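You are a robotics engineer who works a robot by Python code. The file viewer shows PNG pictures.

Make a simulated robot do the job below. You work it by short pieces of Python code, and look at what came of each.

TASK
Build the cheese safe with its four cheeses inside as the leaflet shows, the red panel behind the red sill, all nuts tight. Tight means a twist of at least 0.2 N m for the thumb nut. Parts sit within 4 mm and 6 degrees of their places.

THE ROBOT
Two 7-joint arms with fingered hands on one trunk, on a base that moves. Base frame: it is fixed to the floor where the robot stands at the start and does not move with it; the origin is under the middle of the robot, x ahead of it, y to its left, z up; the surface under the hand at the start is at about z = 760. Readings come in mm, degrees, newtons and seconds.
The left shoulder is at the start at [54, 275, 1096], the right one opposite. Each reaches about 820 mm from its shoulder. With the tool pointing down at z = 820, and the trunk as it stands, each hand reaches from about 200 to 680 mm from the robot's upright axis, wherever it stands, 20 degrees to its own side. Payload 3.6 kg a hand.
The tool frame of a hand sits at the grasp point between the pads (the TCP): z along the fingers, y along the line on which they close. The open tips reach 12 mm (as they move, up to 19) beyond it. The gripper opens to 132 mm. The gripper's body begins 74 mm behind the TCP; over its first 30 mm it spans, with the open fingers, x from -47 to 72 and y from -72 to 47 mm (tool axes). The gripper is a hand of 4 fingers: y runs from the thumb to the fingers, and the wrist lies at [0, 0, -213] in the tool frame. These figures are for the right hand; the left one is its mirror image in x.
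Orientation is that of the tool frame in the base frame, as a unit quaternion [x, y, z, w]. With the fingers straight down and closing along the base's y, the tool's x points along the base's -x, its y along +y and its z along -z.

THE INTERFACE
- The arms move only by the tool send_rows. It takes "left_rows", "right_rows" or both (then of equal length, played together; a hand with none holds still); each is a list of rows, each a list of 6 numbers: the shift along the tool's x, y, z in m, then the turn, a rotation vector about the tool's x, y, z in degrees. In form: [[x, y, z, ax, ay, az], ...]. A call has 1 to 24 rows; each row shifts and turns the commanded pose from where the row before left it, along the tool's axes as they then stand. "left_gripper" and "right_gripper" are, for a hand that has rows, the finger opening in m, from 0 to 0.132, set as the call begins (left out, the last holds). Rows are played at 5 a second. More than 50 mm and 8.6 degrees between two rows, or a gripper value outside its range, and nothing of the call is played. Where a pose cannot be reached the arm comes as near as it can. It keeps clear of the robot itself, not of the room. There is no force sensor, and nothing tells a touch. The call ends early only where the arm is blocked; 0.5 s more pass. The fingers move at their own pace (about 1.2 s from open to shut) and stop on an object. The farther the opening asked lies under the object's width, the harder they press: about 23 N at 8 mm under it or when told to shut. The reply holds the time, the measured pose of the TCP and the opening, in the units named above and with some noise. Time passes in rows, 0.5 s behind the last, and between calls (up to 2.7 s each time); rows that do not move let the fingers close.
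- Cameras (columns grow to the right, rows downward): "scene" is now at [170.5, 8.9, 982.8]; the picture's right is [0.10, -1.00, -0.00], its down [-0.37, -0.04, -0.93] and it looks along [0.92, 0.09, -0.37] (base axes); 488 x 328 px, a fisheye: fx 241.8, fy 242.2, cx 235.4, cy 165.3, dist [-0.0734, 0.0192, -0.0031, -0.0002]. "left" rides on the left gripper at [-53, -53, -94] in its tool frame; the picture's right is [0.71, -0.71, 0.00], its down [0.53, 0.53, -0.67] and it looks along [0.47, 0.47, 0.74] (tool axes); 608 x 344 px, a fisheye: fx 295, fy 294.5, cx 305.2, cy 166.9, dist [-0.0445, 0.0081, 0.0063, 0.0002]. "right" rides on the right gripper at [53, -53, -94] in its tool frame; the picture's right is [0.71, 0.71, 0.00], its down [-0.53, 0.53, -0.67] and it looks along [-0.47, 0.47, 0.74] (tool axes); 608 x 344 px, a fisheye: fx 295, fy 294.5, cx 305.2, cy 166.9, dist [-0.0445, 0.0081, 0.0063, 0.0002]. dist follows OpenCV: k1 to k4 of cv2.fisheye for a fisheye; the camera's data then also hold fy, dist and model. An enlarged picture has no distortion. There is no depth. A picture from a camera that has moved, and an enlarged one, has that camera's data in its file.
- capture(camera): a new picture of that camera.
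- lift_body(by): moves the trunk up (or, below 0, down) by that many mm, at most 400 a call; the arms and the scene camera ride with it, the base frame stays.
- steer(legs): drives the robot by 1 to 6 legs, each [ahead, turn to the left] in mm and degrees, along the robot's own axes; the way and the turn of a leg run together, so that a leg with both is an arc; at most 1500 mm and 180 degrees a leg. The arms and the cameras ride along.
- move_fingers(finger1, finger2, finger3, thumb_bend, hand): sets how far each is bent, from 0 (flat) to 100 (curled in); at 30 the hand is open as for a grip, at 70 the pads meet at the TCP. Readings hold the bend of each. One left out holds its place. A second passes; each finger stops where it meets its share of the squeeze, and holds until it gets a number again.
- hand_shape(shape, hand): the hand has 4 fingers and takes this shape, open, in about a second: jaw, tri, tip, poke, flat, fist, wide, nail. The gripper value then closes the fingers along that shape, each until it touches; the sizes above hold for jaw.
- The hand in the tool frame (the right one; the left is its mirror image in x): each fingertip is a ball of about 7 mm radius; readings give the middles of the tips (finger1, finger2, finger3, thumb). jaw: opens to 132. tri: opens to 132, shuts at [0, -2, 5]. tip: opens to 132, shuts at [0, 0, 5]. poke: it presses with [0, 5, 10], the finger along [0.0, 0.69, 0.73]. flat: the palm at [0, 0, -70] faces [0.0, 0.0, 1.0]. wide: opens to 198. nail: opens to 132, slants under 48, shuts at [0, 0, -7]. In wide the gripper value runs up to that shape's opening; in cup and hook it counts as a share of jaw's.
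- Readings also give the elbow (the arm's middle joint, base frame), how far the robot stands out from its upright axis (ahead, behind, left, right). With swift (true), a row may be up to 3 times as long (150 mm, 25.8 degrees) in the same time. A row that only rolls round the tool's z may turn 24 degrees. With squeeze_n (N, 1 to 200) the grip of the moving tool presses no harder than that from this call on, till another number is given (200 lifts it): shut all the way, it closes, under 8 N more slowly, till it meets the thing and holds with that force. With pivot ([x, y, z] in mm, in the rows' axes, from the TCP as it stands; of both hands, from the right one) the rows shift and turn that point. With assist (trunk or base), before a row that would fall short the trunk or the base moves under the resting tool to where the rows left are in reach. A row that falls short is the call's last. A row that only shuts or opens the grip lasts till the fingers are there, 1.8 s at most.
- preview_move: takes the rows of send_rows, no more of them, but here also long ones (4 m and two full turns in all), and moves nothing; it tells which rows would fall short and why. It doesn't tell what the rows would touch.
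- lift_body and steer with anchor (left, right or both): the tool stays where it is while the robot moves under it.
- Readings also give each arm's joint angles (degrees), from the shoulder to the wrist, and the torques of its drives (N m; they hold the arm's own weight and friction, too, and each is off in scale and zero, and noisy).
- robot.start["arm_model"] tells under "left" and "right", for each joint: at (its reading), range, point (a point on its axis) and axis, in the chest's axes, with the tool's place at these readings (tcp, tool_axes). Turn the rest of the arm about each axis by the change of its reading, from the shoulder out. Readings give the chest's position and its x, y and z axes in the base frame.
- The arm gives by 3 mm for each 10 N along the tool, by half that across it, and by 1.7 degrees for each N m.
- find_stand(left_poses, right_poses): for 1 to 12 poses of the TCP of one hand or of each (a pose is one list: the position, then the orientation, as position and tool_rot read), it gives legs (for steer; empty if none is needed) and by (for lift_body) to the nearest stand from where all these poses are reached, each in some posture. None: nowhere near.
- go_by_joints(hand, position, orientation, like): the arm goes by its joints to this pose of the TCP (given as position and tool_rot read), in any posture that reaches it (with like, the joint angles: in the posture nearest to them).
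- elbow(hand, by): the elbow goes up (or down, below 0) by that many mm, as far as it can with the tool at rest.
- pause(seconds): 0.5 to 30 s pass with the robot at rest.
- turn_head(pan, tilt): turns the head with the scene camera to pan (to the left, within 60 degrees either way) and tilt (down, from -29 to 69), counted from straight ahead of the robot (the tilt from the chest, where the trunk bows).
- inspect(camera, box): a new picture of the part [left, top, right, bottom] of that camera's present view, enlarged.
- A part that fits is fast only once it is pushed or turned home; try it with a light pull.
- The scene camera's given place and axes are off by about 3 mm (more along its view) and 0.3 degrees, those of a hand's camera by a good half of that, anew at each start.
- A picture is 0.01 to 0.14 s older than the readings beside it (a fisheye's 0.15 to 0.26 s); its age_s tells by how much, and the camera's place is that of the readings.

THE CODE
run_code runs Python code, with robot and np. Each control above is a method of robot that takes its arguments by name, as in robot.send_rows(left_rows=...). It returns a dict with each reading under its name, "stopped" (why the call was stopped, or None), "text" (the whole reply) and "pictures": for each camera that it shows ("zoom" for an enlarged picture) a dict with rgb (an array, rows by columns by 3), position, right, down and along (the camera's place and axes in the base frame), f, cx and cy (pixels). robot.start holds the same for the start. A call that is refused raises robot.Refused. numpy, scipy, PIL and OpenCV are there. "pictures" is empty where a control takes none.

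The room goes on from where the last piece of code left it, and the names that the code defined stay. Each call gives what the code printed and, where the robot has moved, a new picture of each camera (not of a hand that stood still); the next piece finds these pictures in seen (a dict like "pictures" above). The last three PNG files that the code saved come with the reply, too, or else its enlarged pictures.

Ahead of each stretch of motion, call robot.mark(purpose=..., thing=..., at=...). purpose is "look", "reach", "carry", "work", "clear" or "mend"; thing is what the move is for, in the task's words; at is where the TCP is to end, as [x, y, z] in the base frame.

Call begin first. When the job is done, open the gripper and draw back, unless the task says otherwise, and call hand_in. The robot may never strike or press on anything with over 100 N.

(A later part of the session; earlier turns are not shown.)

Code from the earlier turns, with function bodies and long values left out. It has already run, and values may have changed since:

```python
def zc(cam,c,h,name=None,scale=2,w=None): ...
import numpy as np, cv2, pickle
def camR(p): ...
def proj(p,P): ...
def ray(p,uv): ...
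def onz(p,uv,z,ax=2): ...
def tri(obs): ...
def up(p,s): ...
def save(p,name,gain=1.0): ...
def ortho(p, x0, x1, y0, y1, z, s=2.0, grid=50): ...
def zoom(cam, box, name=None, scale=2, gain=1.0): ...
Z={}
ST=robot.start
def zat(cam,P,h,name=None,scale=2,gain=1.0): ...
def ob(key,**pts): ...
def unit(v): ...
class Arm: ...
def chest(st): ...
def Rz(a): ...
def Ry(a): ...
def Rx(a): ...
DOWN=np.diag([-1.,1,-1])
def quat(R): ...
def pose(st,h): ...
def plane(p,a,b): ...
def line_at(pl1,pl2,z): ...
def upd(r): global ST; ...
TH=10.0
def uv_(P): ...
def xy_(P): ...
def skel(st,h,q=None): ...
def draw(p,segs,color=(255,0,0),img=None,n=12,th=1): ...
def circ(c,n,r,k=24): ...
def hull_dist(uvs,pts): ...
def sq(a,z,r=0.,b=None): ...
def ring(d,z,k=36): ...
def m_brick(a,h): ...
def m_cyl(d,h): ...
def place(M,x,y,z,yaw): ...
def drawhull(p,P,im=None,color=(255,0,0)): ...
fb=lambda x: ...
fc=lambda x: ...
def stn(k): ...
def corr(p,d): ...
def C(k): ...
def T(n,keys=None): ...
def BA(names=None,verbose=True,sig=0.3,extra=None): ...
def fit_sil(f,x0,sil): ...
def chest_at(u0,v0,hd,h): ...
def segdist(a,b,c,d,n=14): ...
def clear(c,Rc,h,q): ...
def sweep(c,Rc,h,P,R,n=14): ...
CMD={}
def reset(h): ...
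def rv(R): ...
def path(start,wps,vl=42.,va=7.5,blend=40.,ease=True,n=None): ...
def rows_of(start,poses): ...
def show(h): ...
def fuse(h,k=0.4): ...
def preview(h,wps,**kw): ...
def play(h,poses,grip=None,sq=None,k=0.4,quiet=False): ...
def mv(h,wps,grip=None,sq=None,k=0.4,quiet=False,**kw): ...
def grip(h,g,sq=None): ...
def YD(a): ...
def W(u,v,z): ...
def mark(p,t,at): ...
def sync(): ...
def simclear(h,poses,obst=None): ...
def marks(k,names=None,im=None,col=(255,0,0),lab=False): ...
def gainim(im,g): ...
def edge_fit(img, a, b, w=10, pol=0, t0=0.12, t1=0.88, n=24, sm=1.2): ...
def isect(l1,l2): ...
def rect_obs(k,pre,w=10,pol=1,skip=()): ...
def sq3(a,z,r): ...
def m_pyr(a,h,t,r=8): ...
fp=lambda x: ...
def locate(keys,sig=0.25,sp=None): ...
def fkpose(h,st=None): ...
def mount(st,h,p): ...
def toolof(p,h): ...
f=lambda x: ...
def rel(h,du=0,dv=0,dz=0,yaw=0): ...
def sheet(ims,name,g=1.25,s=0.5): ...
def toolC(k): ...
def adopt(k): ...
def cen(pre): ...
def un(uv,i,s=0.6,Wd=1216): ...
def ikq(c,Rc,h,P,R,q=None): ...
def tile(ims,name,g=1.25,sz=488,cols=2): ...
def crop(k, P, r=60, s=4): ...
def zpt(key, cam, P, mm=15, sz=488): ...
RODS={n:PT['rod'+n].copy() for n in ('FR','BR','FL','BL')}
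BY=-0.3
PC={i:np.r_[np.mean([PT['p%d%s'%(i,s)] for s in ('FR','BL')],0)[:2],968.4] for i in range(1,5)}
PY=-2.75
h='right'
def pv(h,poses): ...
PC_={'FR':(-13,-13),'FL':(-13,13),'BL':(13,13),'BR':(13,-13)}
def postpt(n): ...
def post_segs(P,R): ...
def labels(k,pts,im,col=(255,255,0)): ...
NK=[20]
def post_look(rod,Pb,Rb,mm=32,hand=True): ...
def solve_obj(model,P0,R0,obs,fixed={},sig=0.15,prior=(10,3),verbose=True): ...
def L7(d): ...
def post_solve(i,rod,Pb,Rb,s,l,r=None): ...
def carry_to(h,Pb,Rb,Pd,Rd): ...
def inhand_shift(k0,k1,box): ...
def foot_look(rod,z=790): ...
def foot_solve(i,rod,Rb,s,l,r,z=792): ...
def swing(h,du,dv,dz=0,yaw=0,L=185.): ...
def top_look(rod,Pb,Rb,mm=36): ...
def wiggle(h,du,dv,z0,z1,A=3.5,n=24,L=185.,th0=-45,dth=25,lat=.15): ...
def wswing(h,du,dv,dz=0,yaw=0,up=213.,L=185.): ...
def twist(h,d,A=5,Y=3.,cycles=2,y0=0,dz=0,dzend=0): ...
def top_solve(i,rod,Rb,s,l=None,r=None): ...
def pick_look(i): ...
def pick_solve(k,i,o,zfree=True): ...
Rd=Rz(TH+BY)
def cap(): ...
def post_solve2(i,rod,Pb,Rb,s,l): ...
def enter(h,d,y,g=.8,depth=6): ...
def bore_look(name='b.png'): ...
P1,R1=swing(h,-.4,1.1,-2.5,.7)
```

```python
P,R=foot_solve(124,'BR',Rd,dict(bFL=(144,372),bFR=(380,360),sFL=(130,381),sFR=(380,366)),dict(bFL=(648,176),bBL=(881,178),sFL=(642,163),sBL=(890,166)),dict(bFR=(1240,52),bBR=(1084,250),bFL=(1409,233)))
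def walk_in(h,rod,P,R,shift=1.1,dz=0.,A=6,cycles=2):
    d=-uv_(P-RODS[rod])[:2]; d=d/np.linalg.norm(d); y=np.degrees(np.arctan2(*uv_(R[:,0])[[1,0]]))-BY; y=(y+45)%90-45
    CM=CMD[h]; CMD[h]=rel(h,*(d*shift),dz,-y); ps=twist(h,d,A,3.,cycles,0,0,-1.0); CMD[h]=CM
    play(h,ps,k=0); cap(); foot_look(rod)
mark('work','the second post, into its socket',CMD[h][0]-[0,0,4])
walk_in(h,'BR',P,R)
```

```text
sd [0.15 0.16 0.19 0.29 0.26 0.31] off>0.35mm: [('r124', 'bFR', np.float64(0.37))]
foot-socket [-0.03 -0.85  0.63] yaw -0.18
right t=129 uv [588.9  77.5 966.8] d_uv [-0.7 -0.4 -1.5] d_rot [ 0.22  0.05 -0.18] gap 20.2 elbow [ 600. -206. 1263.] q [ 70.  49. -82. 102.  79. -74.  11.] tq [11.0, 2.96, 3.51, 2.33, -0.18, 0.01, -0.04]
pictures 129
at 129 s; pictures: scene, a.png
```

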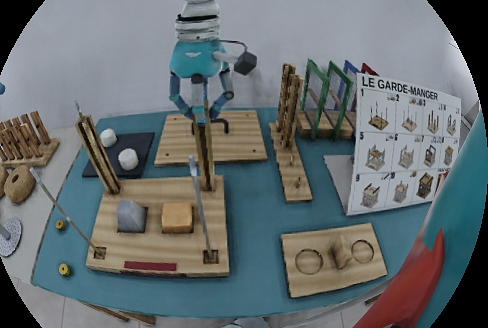

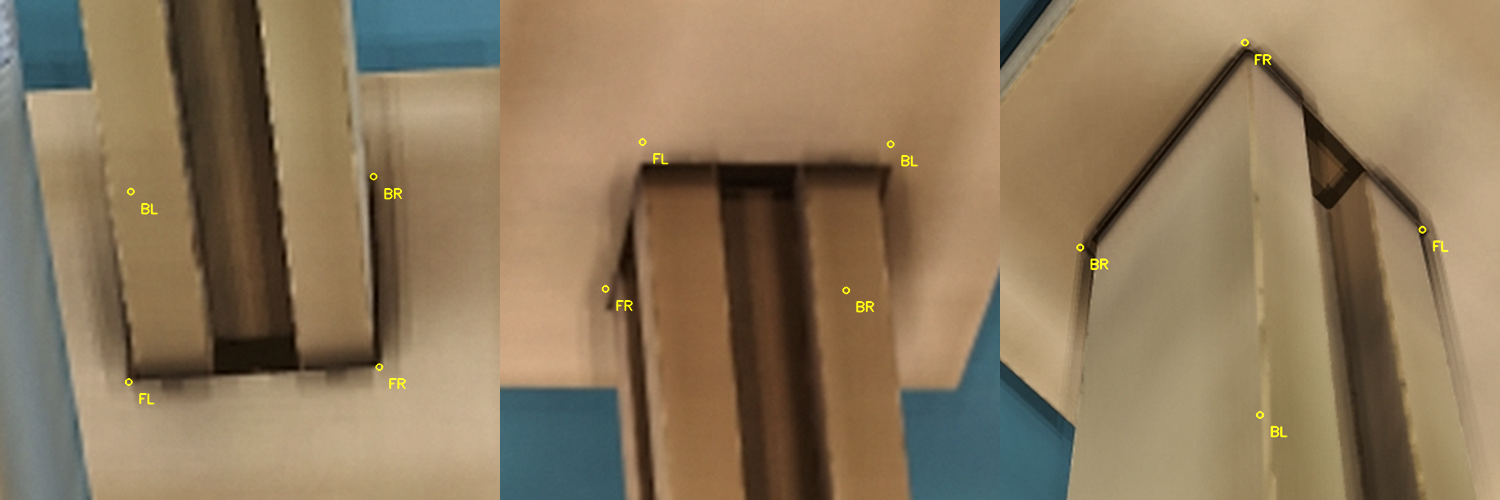

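```python
mv(h,[rel(h,0,0,-4)],k=0,n=2)
Rg=YD(PY-90); Pg=PC[3]+[0,0,-12]
mark('clear','the second post',CMD[h][0]+[0,0,100])
mv(h,[rel(h,0,0,1.5)],grip=48,k=.4,n=2)
P0,R0=CMD[h]
wps=[(P0+[0,0,50],R0,25),(np.r_[P0[:2],1070],R0),(np.r_[Pg[:2],1070],Rg),(Pg+[0,0,47],Rg,25)]
t=preview(h,wps+[(Pg,Rg)]); print(t); assert 'every row' in t
mark('reach','the third post',Pg)
mv(h,wps,grip=46,blend=25,k=.3)
cap(); k=pick_look(3)
def tops_look(rods,z=780.8):
    NK[0]+=5; i=NK[0]; ims=[]
    for j,rod in enumerate(rods):
        k=zpt(f's{i+j}','scene',np.r_[RODS[rod][:2],1000],34,500); Pb=np.r_[RODS[rod][:2],z]
        ims.append(labels(k,{**{'t'+n:Pb+Rz(TH+BY)@postpt('t'+n) for n in PC_},'rod':RODS[rod]},Z[k]['rgb'].copy()))
    tile(ims,'b.png',1.3,500,min(len(ims),4)); NK[0]+=5; print('pictures',i)
tops_look(['BL','BR'])
```

```text
right t=130 uv [588.8  78.1 966.1] d_uv [-0.8  0.2  1.8] d_rot [-0.01  0.07 -0.06] gap 20.1 elbow [ 603. -202. 1262.] q [ 70.  48. -82. 101.  79. -74.  11.] tq [10.3, 2.69, 2.77, 1.75, -0.15, -0.13, 0.0]
right t=132 uv [590.   78.4 966.8] d_uv [0.4 0.5 1. ] d_rot [-0.12  0.09 -0.06] gap 49.1 elbow [ 603. -199. 1265.] q [ 70.  48. -82. 101.  80. -74.  11.] tq [11.63, 3.07, 3.43, 2.26, -0.17, -0.2, 0.02]
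every row is in reach
right fingertips at the last pose, as now bent (base frame): [[729.0, 37.0, 951.0], [763.0, 11.0, 951.0], [737.0, -24.0, 950.0], [702.0, 3.0, 951.0]]
right t=136 uv [ 722.6 -120.7 1003.1] d_uv [-1.2 -0.5 -0.3] d_rot [-0.09 -0.07 -0.12] gap 44.2 elbow [ 569. -348. 1312.] q [ 63.  77. -77.  96.  90. -71.  65.] tq [9.87, 5.06, 3.53, 1.1, -0.14, -0.17, 0.04]
pictures 135
at 136 s; pictures: scene, right, a.png, b.png
```

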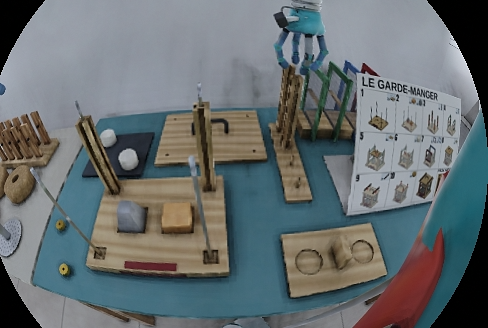

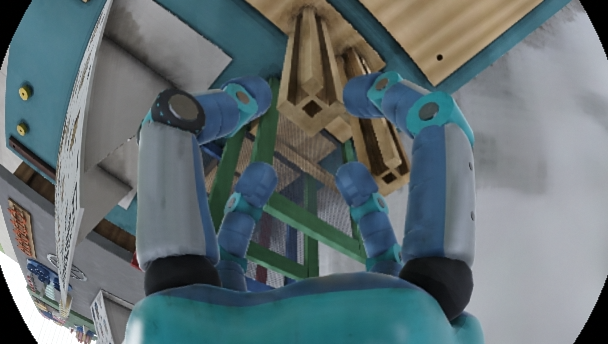

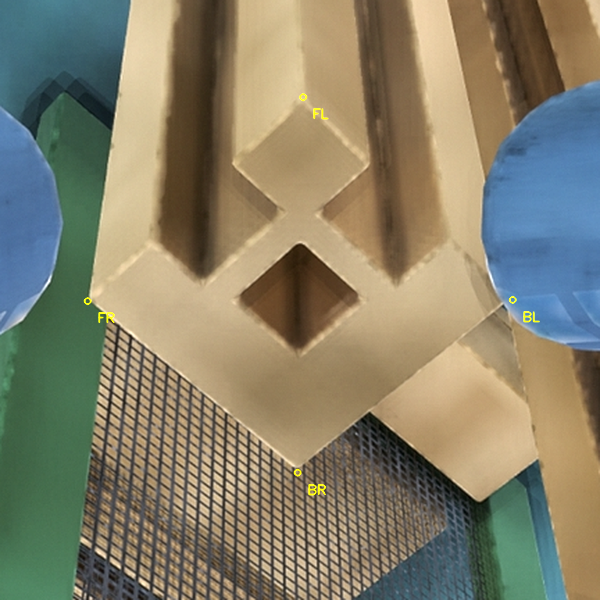

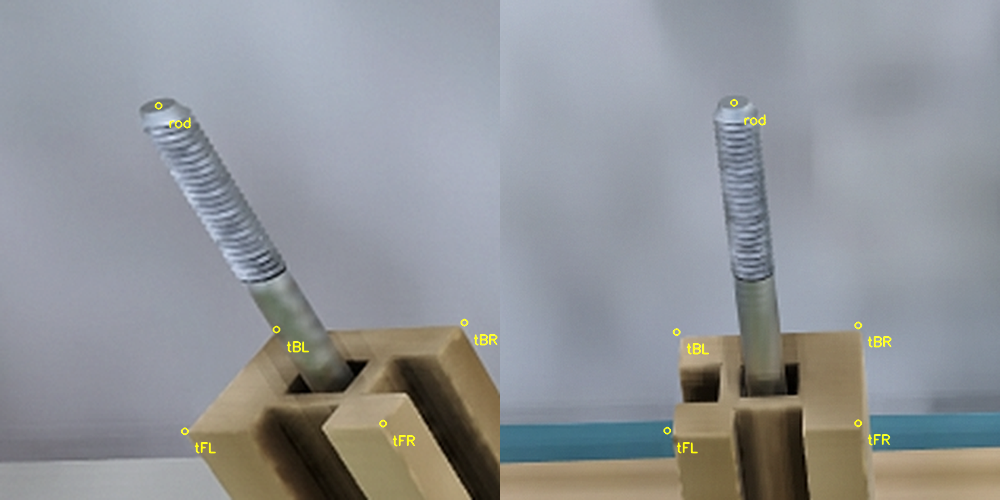

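```python
Z['r_behind']=zoom('right',[60,120,260,344],'c.png',1.5,1.4)
Pc,yw=pick_solve(k,3,dict(FL=(303,95),FR=(87,300),BR=(298,472),BL=(512,298)),False)
P,R=toolC(k); CMD[h]=((P+CMD[h][0])/2,CMD[h][1]); print(uv_(P))
Pg=np.r_[Pc[:2],956.4]; Rg=YD(yw-90)
mv(h,[(Pg+[0,0,28],Rg),(Pg,Rg,12)],vl=15,k=0)
grip(h,0,sq=20)
fuse(h,.4); P0,R0=CMD[h]; Rq=YD(BY+90); Pq=RODS['FL']+[0,0,186+20]
Rm=YD(0)
wps=[(P0+[0,0,25],R0,10),(P0+[0,0,90],R0,25),(np.r_[P0[:2],1245],YD(PY-70)),(W(560,100,1247),Rm),(np.r_[Pq[:2],1245],Rq),(Pq,Rq,12)]
t=preview(h,wps+[(Pq-[0,0,262],Rq)]); print(t)
```

```text
offset [-0.1   0.12  0.1 ] yaw 0.08 res [-0.4  0.4  0.2 -0.1 -0.4 -0.6  0.7  0.1  0.2]
[ 721.83 -121.07 1003.87]
right t=138 uv [ 723.6 -119.2  956.5] d_uv [-0.2  1.   0.1] d_rot [-0.07  0.09 -0.2 ] gap 44.2 elbow [ 575. -337. 1290.] q [ 59.  73. -79.  92.  87. -66.  65.] tq [9.28, 5.55, 3.1, 1.23, -0.26, 0.06, 0.03]
right t=140 uv [ 723.8 -118.9  955.3] d_uv [ 0.1  1.2 -1.1] d_rot [-0.25 -0.05 -0.2 ] gap 17.5 elbow [ 575. -337. 1290.] q [ 59.  73. -79.  92.  87. -66.  65.] tq [10.0, 4.57, 3.29, 1.34, -0.15, -0.02, 0.04]
  tips [[10.8, -0.4, 2.5], [-0.6, 17.1, 5.0], [-16.0, -0.3, 5.1], [-0.4, -11.2, 3.4]] bend [69.0, 64.0, 65.0, 66.0]
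every row is in reach
right fingertips at the last pose, as now bent (base frame): [[374.0, 358.0, 963.0], [356.0, 366.0, 961.0], [369.0, 384.0, 961.0], [383.0, 370.0, 963.0]]
at 140 s; pictures: scene, right, c.png
```

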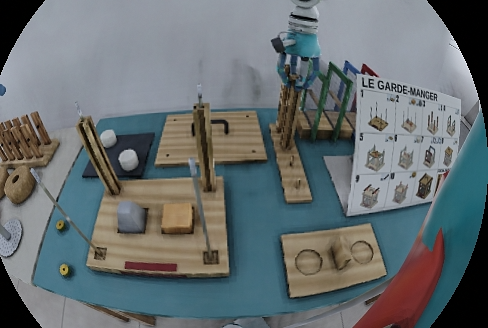

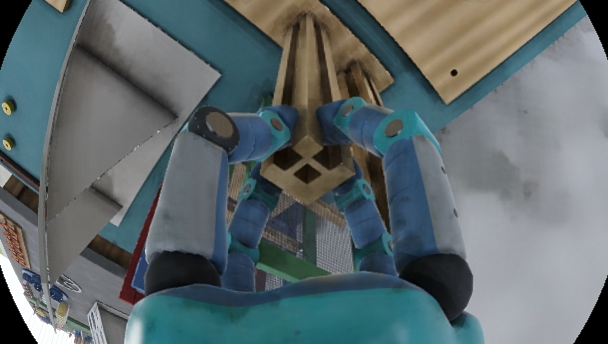

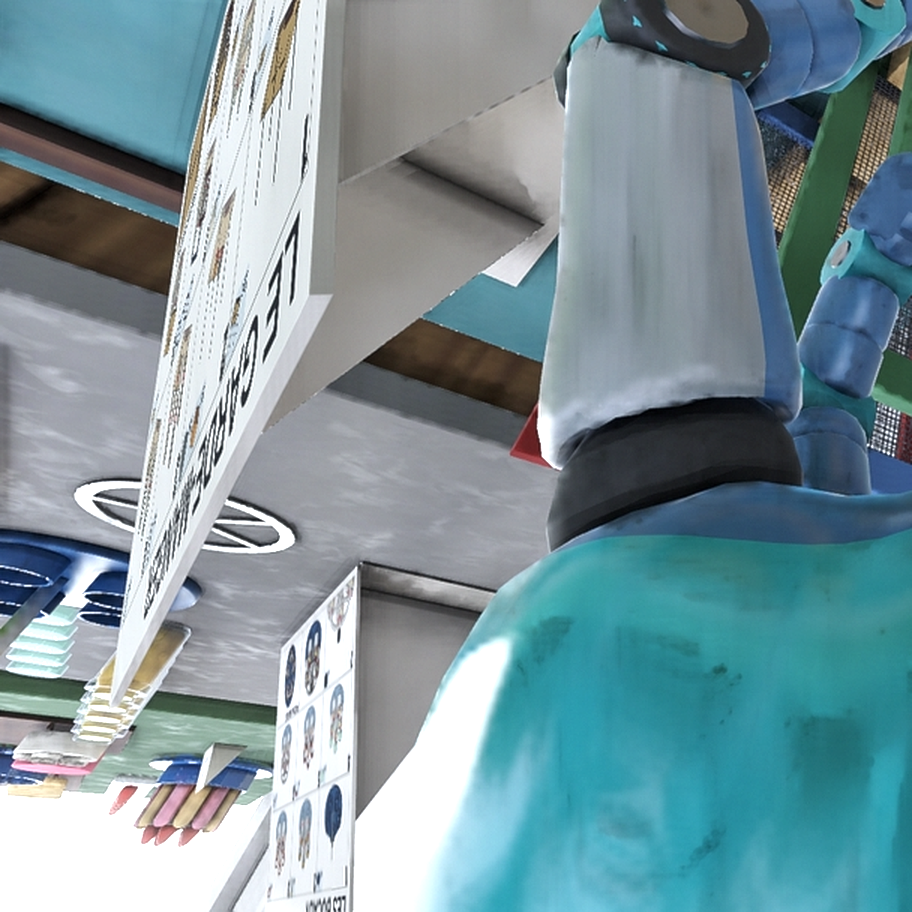

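```python
mark('carry','the third post, to the front left rod',Pq-[0,0,262])
mv(h,wps,k=0,blend=25)
cap()
Pt,Rt=pose(ST,h); Rb=Rt@DOWN@Rz(90); Pb=Pt+Rb@[0,0,-187]
i=post_look('FL',Pb,Rb,mm=36)
```

```text
right t=148 uv [ 429.2  299.  1227.8] d_uv [-1.6 -0.1  0.9] d_rot [ 0.41  0.04 -0.21] gap 16.9 elbow [ 509.   25. 1381.] q [ 103.   11.  -63.   70.   97. -100.  -68.] tq [11.5, 3.99, 3.13, 0.4, -0.21, -0.08, 0.0]
pictures 141
at 148 s; pictures: scene, right, a.png, b.png
```

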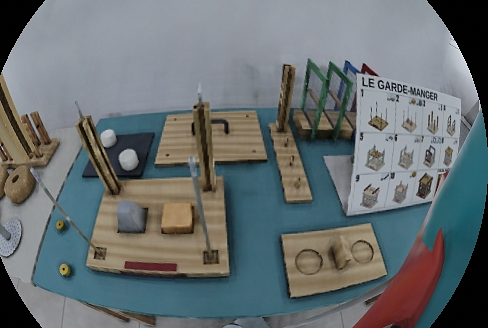

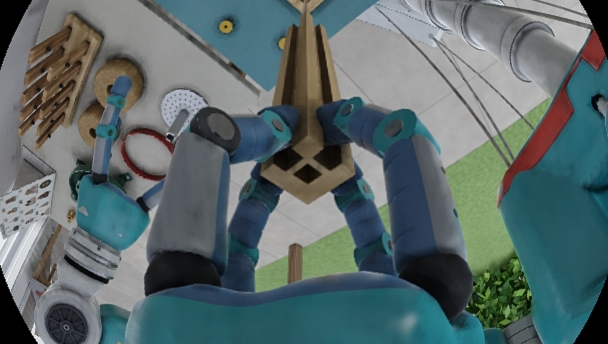

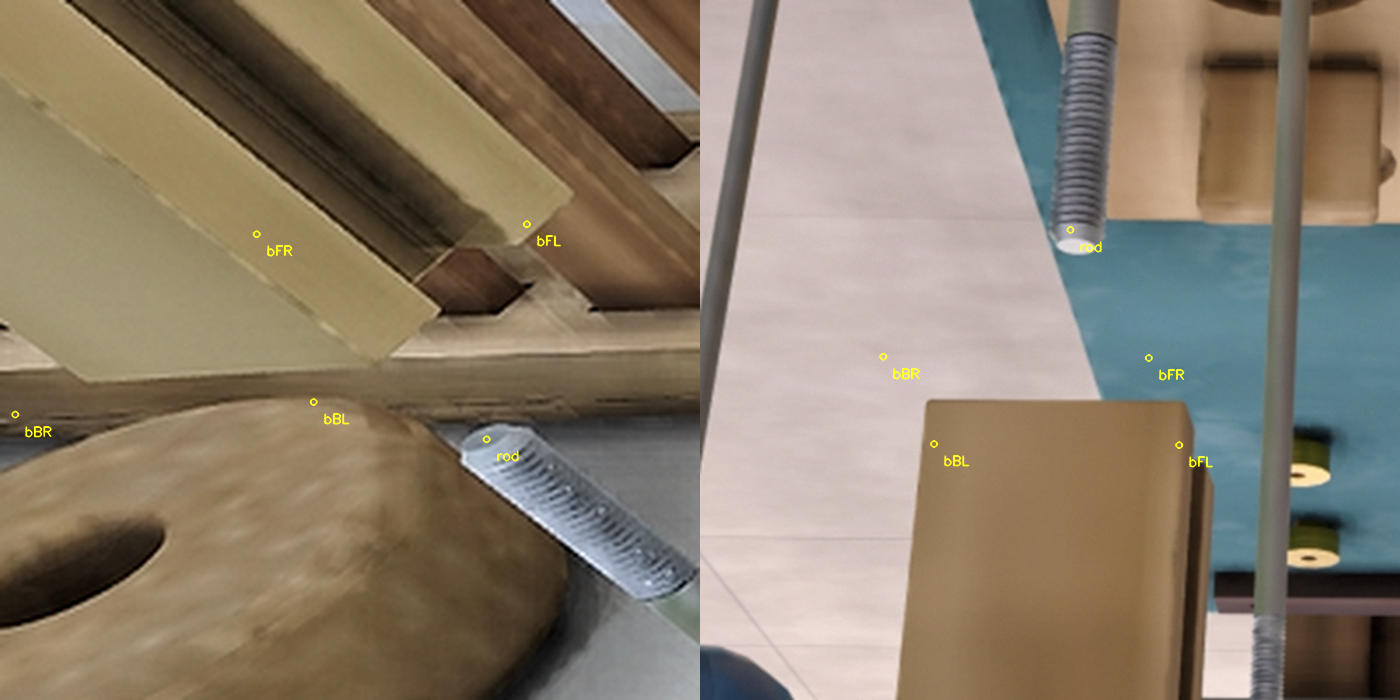

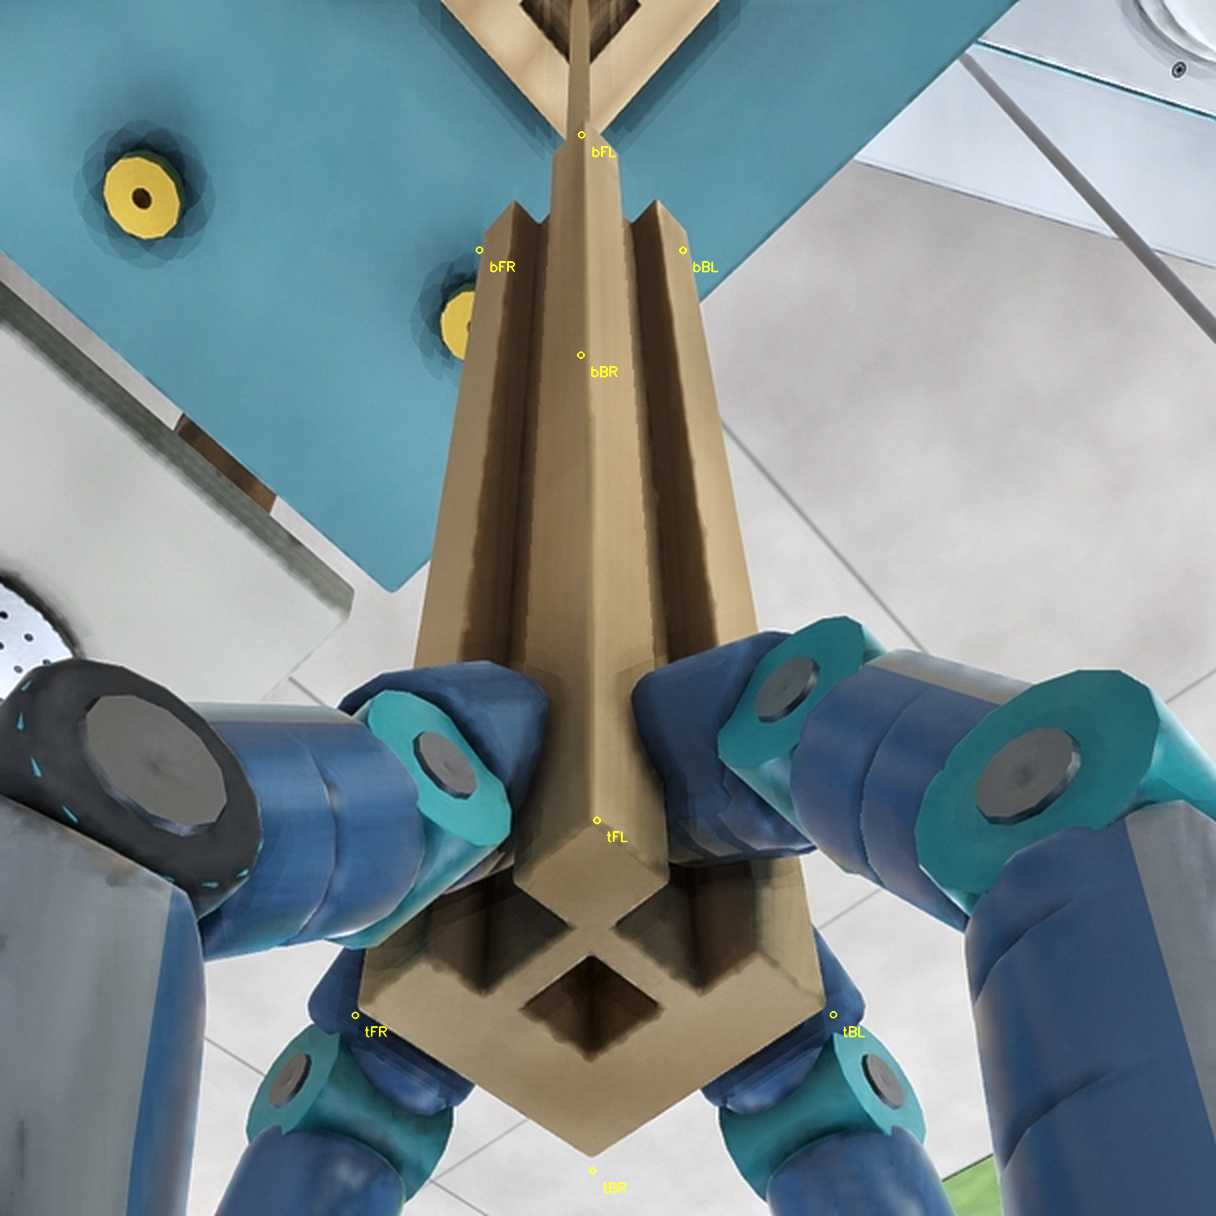

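```python
Pb,Rb=post_solve(i,'FL',Pb,Rb,dict(bBR=(85,381),bBL=(375,366),bFL=(575,192),rod=(485,441)),dict(bBR=(927,400),bFR=(1186,401),bFL=(1214,484),rod=(1076,246)),
   dict(bFL=(586,120),bFR=(484,236),bBL=(688,235),tFL=(594,816),tFR=(356,1006),tBL=(828,1006),tBR=(593,1159)))
Rd=Rz(TH+BY+180); Pd=RODS['FL']+[0,0,13]
mv(h,[carry_to(h,Pb,Rb,Pd,Rd)],vl=5,k=0); Pb,Rb=Pd,Rd
cap(); i=post_look('FL',Pb,Rb,mm=32,hand=False)
```

```text
sd [0.15 0.29 0.14 0.12 0.12 0.19] off>0.35mm: []
bottom-rod [ 1.18 -2.95 21.22] top-bottom [-0.91  1.06] yaw 0.16
right t=149 uv [ 429.9  299.  1219.7] d_uv [-0.7 -2.1  1. ] d_rot [ 0.11 -0.22 -0.05] gap 16.9 elbow [ 505.   26. 1378.] q [ 102.   10.  -64.   70.   96. -100.  -68.] tq [11.61, 3.28, 3.16, 0.05, -0.23, -0.05, -0.02]
pictures 142
at 149 s; pictures: scene, right, a.png
```

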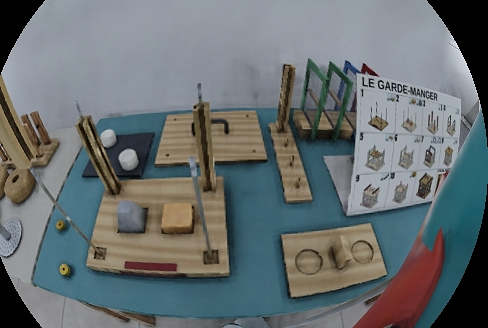

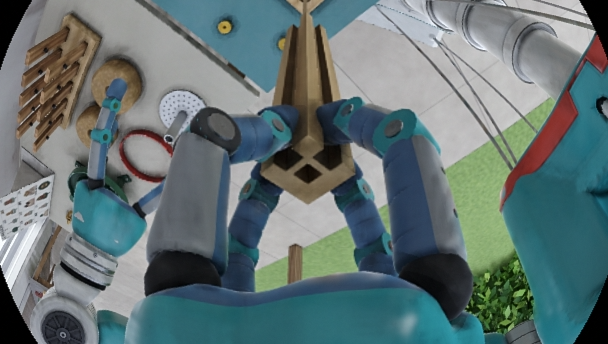

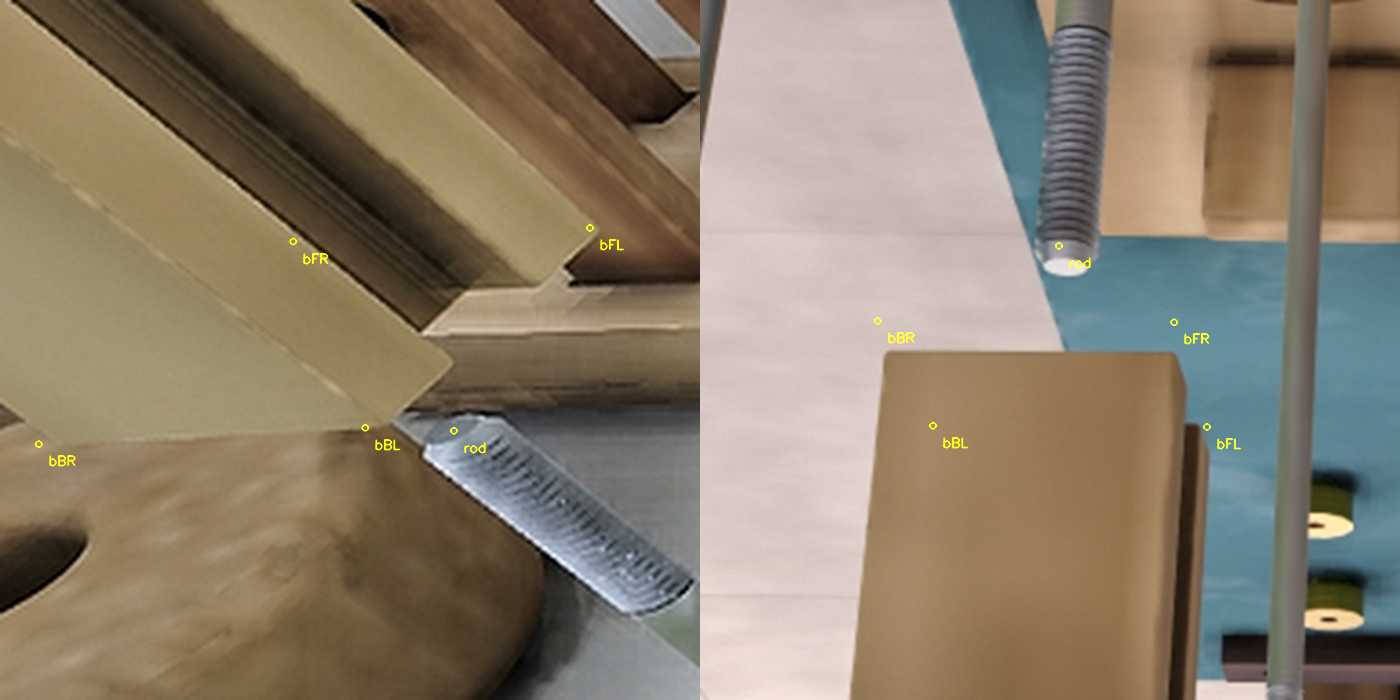

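```python
import inspect as _ins, os
print(i,h,uv_(Pb),uv_(RODS['FL']))
d,y=post_solve2(142,'FL',Pb,Rb,dict(bBR=(60,443),bBL=(384,425),bFL=(597,234),rod=(452,432)),dict(bBR=(884,351),bFR=(1176,352),bFL=(1210,456),rod=(1065,266)))
show(h)
ims=[]
for c in 'sl':
    k=f'{c}142'; ims.append(Z[k]['rgb'].copy())
tile(ims,'a.png',1.3,700)
```

```text
142 right [ 430.89  299.09 1033.94] [ 430.89  299.09 1020.94]
sd [0.14 0.28 0.14 0.18 0.17 0.33] off>0.35mm: [('s142', 'bFL', np.float64(0.75))]
bottom-rod [-0.35 -1.84 13.21] yaw 0.19
right t=149 uv [ 429.9  299.  1219.7] d_uv [-0.7 -2.1  1. ] d_rot [ 0.11 -0.22 -0.05] gap 16.9 elbow [ 505.   26. 1378.] q [ 102.   10.  -64.   70.   96. -100.  -68.] tq [11.61, 3.28, 3.16, 0.05, -0.23, -0.05, -0.02]
at 149 s; pictures: a.png
```

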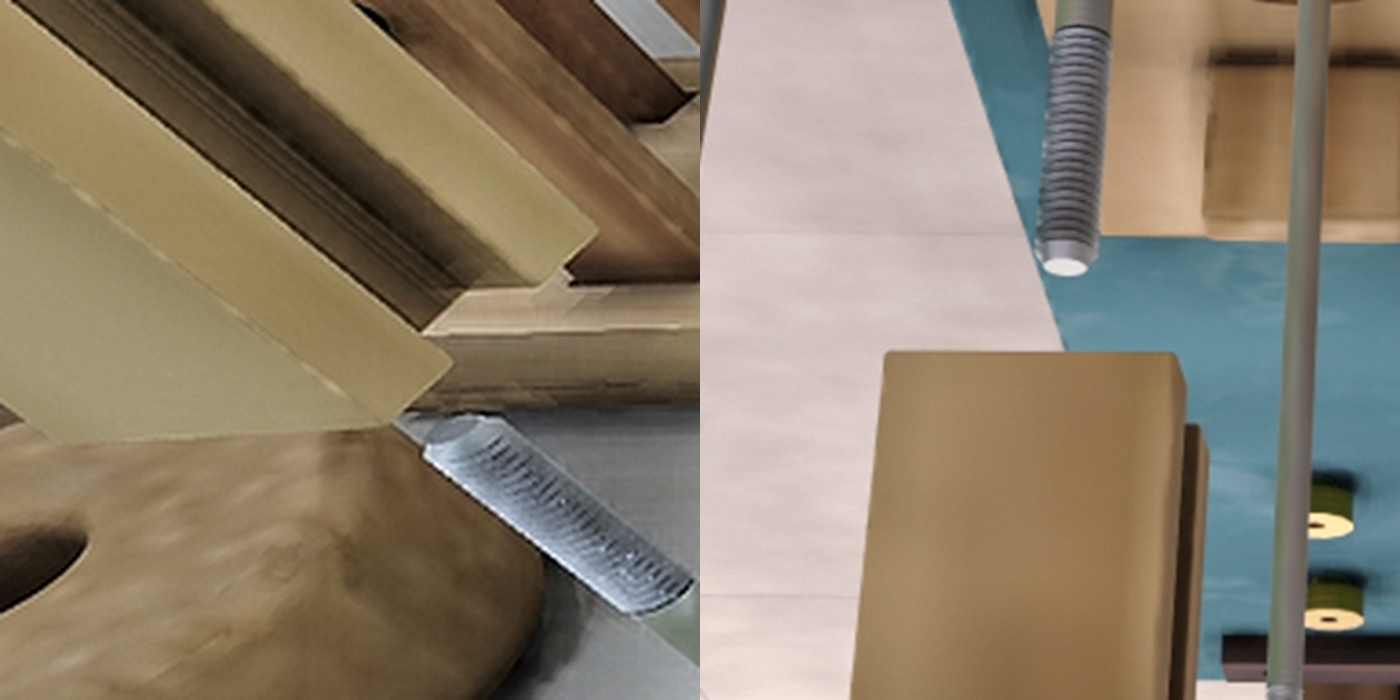

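```python
mark('carry','post on the front-left rod',W(430.9,299.1,969))
CM0=CMD[h]
enter(h,d,y,g=.75,depth=6)
cap()
Pb_=RODS['FL']+[0,0,-6]
i=post_look('FL',Pb_,Rb,32,False)
```

```text
right t=151 uv [ 429.2  300.4 1201.7] d_uv [-1.6 -2.   2.2] d_rot [ 0.11 -0.22  0.22] gap 17.1 elbow [ 507.   27. 1367.] q [100.  10. -65.  71.  95. -98. -67.] tq [11.75, 3.54, 3.16, 0.46, -0.22, -0.11, 0.0]
in-hand shift top (0, -1, 0.98) foot (-2, 2, 0.99)
pictures 145
at 151 s; pictures: scene, right, a.png
```

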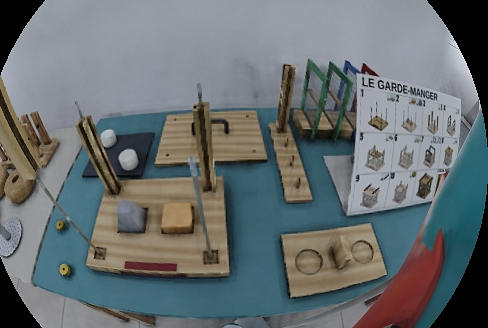

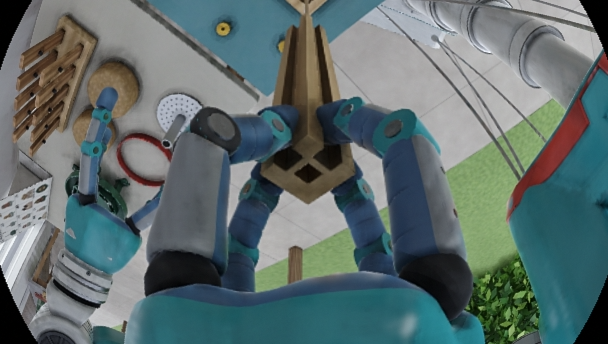

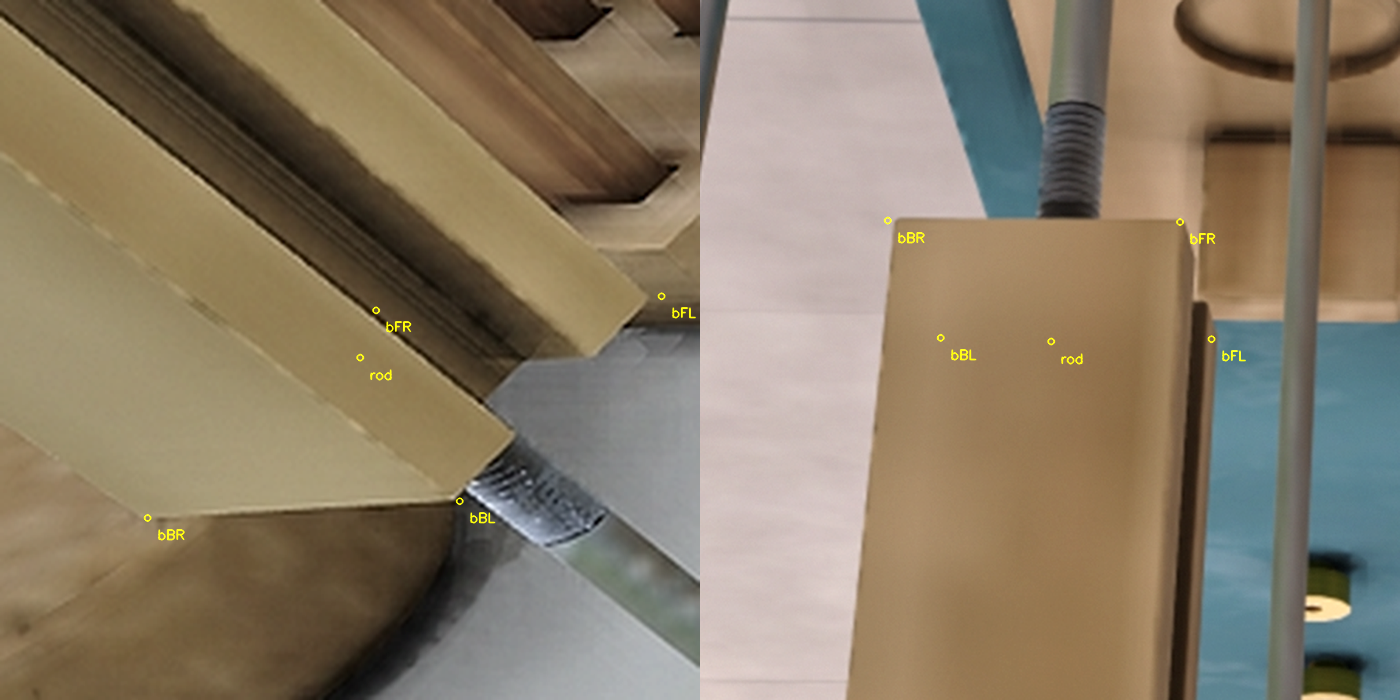

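```python
a=rel(h,0.3,-0.8,-150)
mv(h,[(*a,18)],k=0)
cap()
Pb_=RODS['FL']+[0,0,-156]
NK[0]+=5; i=NK[0]; ims=[]
for c,cam in (('s','scene'),('l','left')):
    k=zpt(f'{c}{i}',cam,Pb_+[0,0,170],60,700)
    ims.append(labels(k,{**{'t'+n:Pb_+Rb@postpt('t'+n) for n in PC_},'rod':RODS['FL']},Z[k]['rgb'].copy()))
tile(ims,'a.png',1.3,700); print(i)
```

```text
right t=154 uv [ 429.6  300.6 1048.8] d_uv [-1.5 -1.1 -0.7] d_rot [ 0.11 -0.22  0.22] gap 17.4 elbow [ 515.   23. 1283.] q [ 87.   6. -75.  73.  84. -86. -67.] tq [11.96, 2.06, 3.38, 1.81, -0.22, -0.1, 0.02]
150
at 154 s; pictures: scene, right, a.png
```

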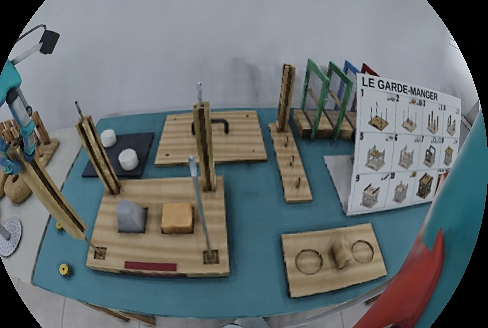

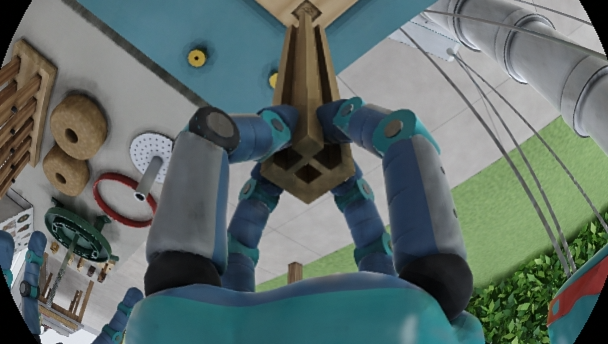

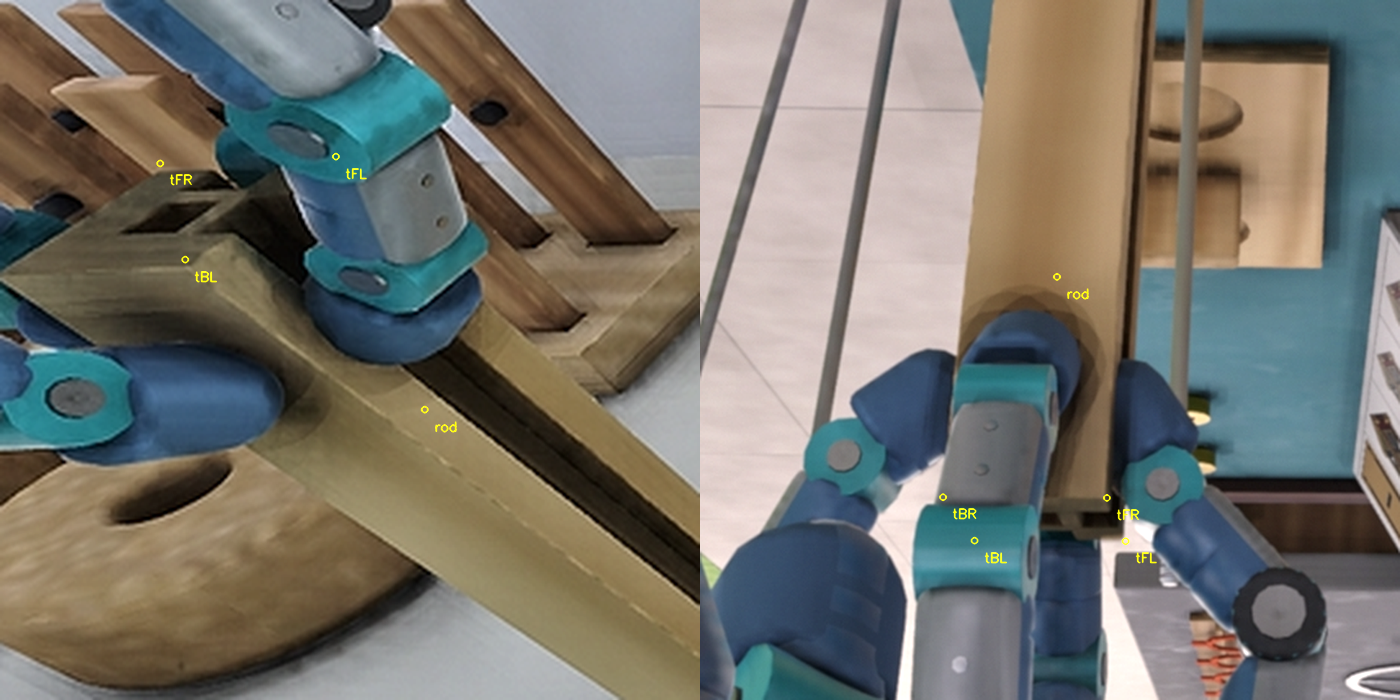

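```python
a=rel(h,0,0,-73)
mv(h,[(*a,14)],k=0)
cap(); foot_look('FL')
```

```text
right t=156 uv [430.8 300.7 976.6] d_uv [-0.4 -1.   0.1] d_rot [ 0.11 -0.22  0.22] gap 17.6 elbow [ 503.   27. 1241.] q [ 81.   3. -81.  68.  80. -80. -69.] tq [11.64, 1.41, 3.05, 2.35, -0.27, -0.08, 0.03]
pictures 155
at 156 s; pictures: scene, right, a.png
```

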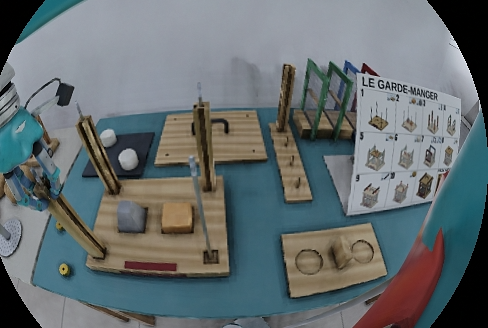

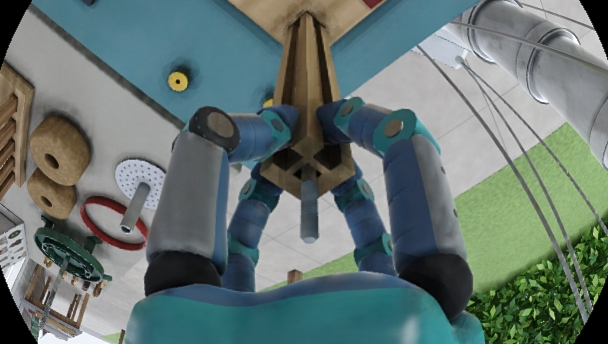

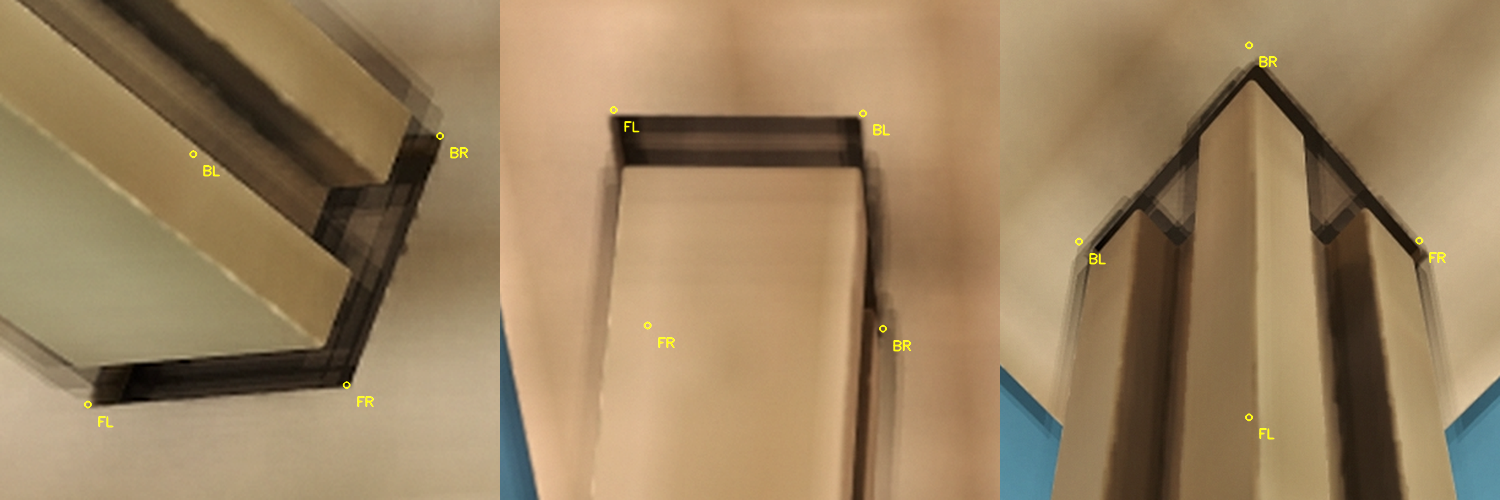

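```python
P,R=foot_solve(155,'FL',Rd,dict(bBR=(80,367),bBL=(326,348),bFL=(413,110),sFL=(88,405),sFR=(348,386),sBR=(440,136)),
 dict(bBR=(622,168),bFR=(862,168),sFL=(612,117),sBL=(861,118)),
 dict(bFL=(1252,79),bFR=(1094,256),bBL=(1416,258),sBR=(1257,62),sBL=(1087,255),sFR=(1426,255)),z=790)
```

```text
sd [0.09 0.11 0.17 0.29 0.27 0.24] off>0.35mm: [('r155', 'bFL', np.float64(0.55)), ('r155', 'bFR', np.float64(0.79))]
foot-socket [ 0.99 -0.57  6.37] yaw 0.36
at 156 s; pictures: none, as the robot has not moved
```

```python
a=rel(h,-1.1,.6,-3,-.36); b=rel(h,-1.1,.6,-7.6,-.36)
mv(h,[(*a,3),(*b,3)],k=0)
cap(); foot_look('FL')
```

```text
right t=157 uv [428.8 300.7 970.1] d_uv [-1.2 -1.5  1.2] d_rot [-0.04 -0.04  0.02] gap 17.7 elbow [ 501.   23. 1244.] q [ 80.   3. -81.  67.  80. -79. -68.] tq [11.77, 0.92, 3.12, 2.46, -0.13, -0.01, -0.03]
pictures 160
at 157 s; pictures: scene, right, a.png
```

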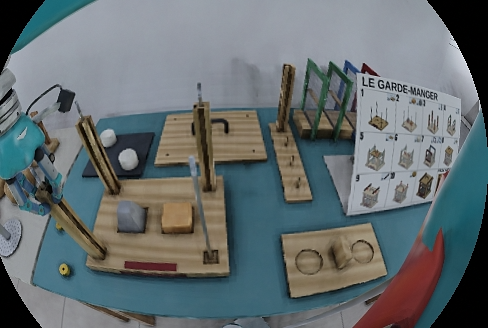

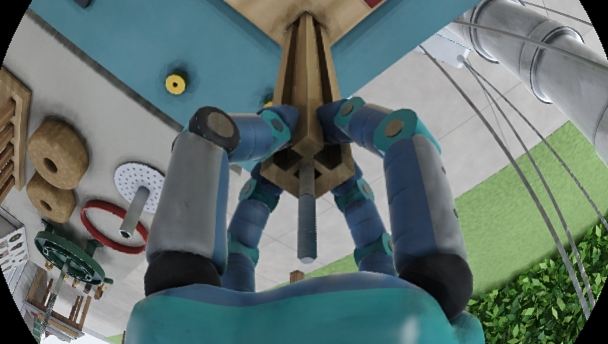

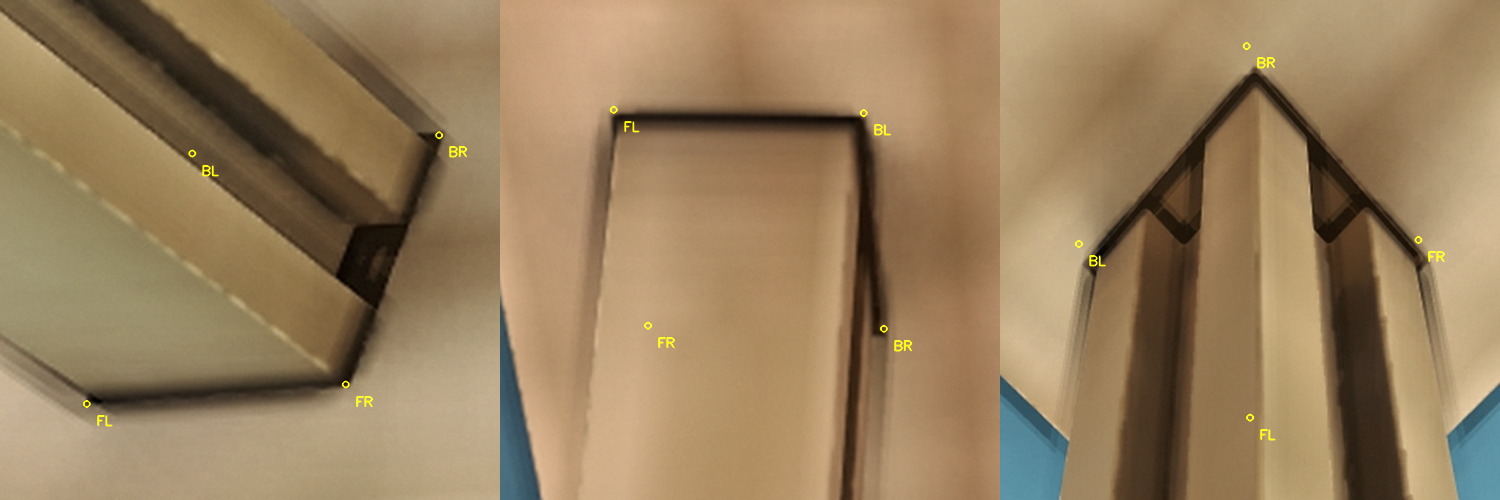

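```python
a=rel(h,0,.5,-1.2); b=rel(h,0,.5,-2.6)
mv(h,[(*a,1.3),(*b,1.3)],k=0)
cap(); foot_look('FL')
```

```text
right t=158 uv [429.5 301.4 966. ] d_uv [-0.6 -1.3 -0.3] d_rot [-0.04 -0.04  0.02] gap 17.9 elbow [ 497.   24. 1240.] q [ 80.   2. -81.  67.  80. -79. -69.] tq [11.74, 0.59, 3.11, 2.24, -0.2, 0.25, 0.0]
pictures 165
at 158 s; pictures: scene, a.png
```

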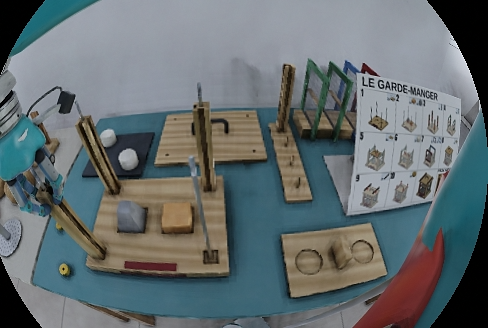

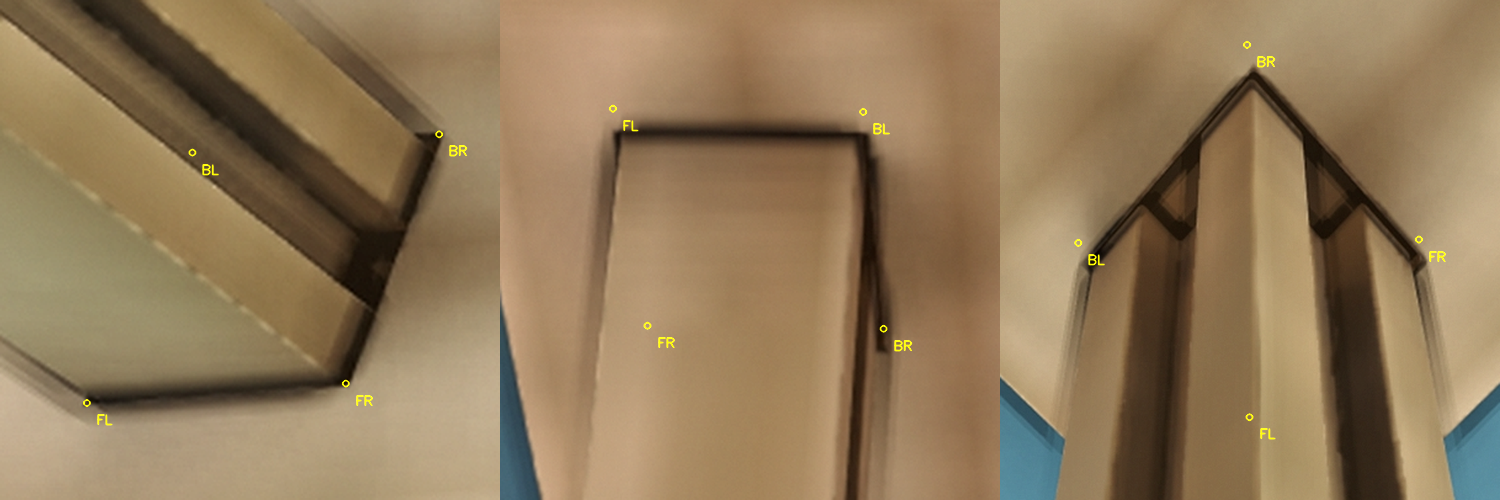

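```python
mark('work','press the front-left post home',CMD[h][0]+[0,0,-3.3])
a=rel(h,0,0,-3.3)
mv(h,[(*a,2)],k=0)
cap(); show('left'); foot_look('FL')
top_look('FL',np.r_[RODS['FL'][:2],780.8],Rd)
```

```text
right t=159 uv [428.7 302.8 965.1] d_uv [-1.3  0.   2.1] d_rot [ 0.12 -0.05  0.18] gap 18.2 elbow [ 497.   27. 1238.] q [ 80.   2. -81.  67.  79. -79. -69.] tq [9.84, 0.29, 2.06, 1.94, -0.18, 0.17, 0.01]
left t=159 uv [ 484.   475.1 1091.3] d_uv [ 0.1 -0.1  0.4] d_rot [0. 0. 0.] gap 131.5 elbow [ 197.  535. 1284.] q [ 75.  43. -63.  60. -72.  91.  46.] tq [17.87, 4.05, 5.06, -0.05, 0.47, 0.02, 0.19]
pictures 170
pictures 175
at 159 s; pictures: scene, a.png, b.png
```

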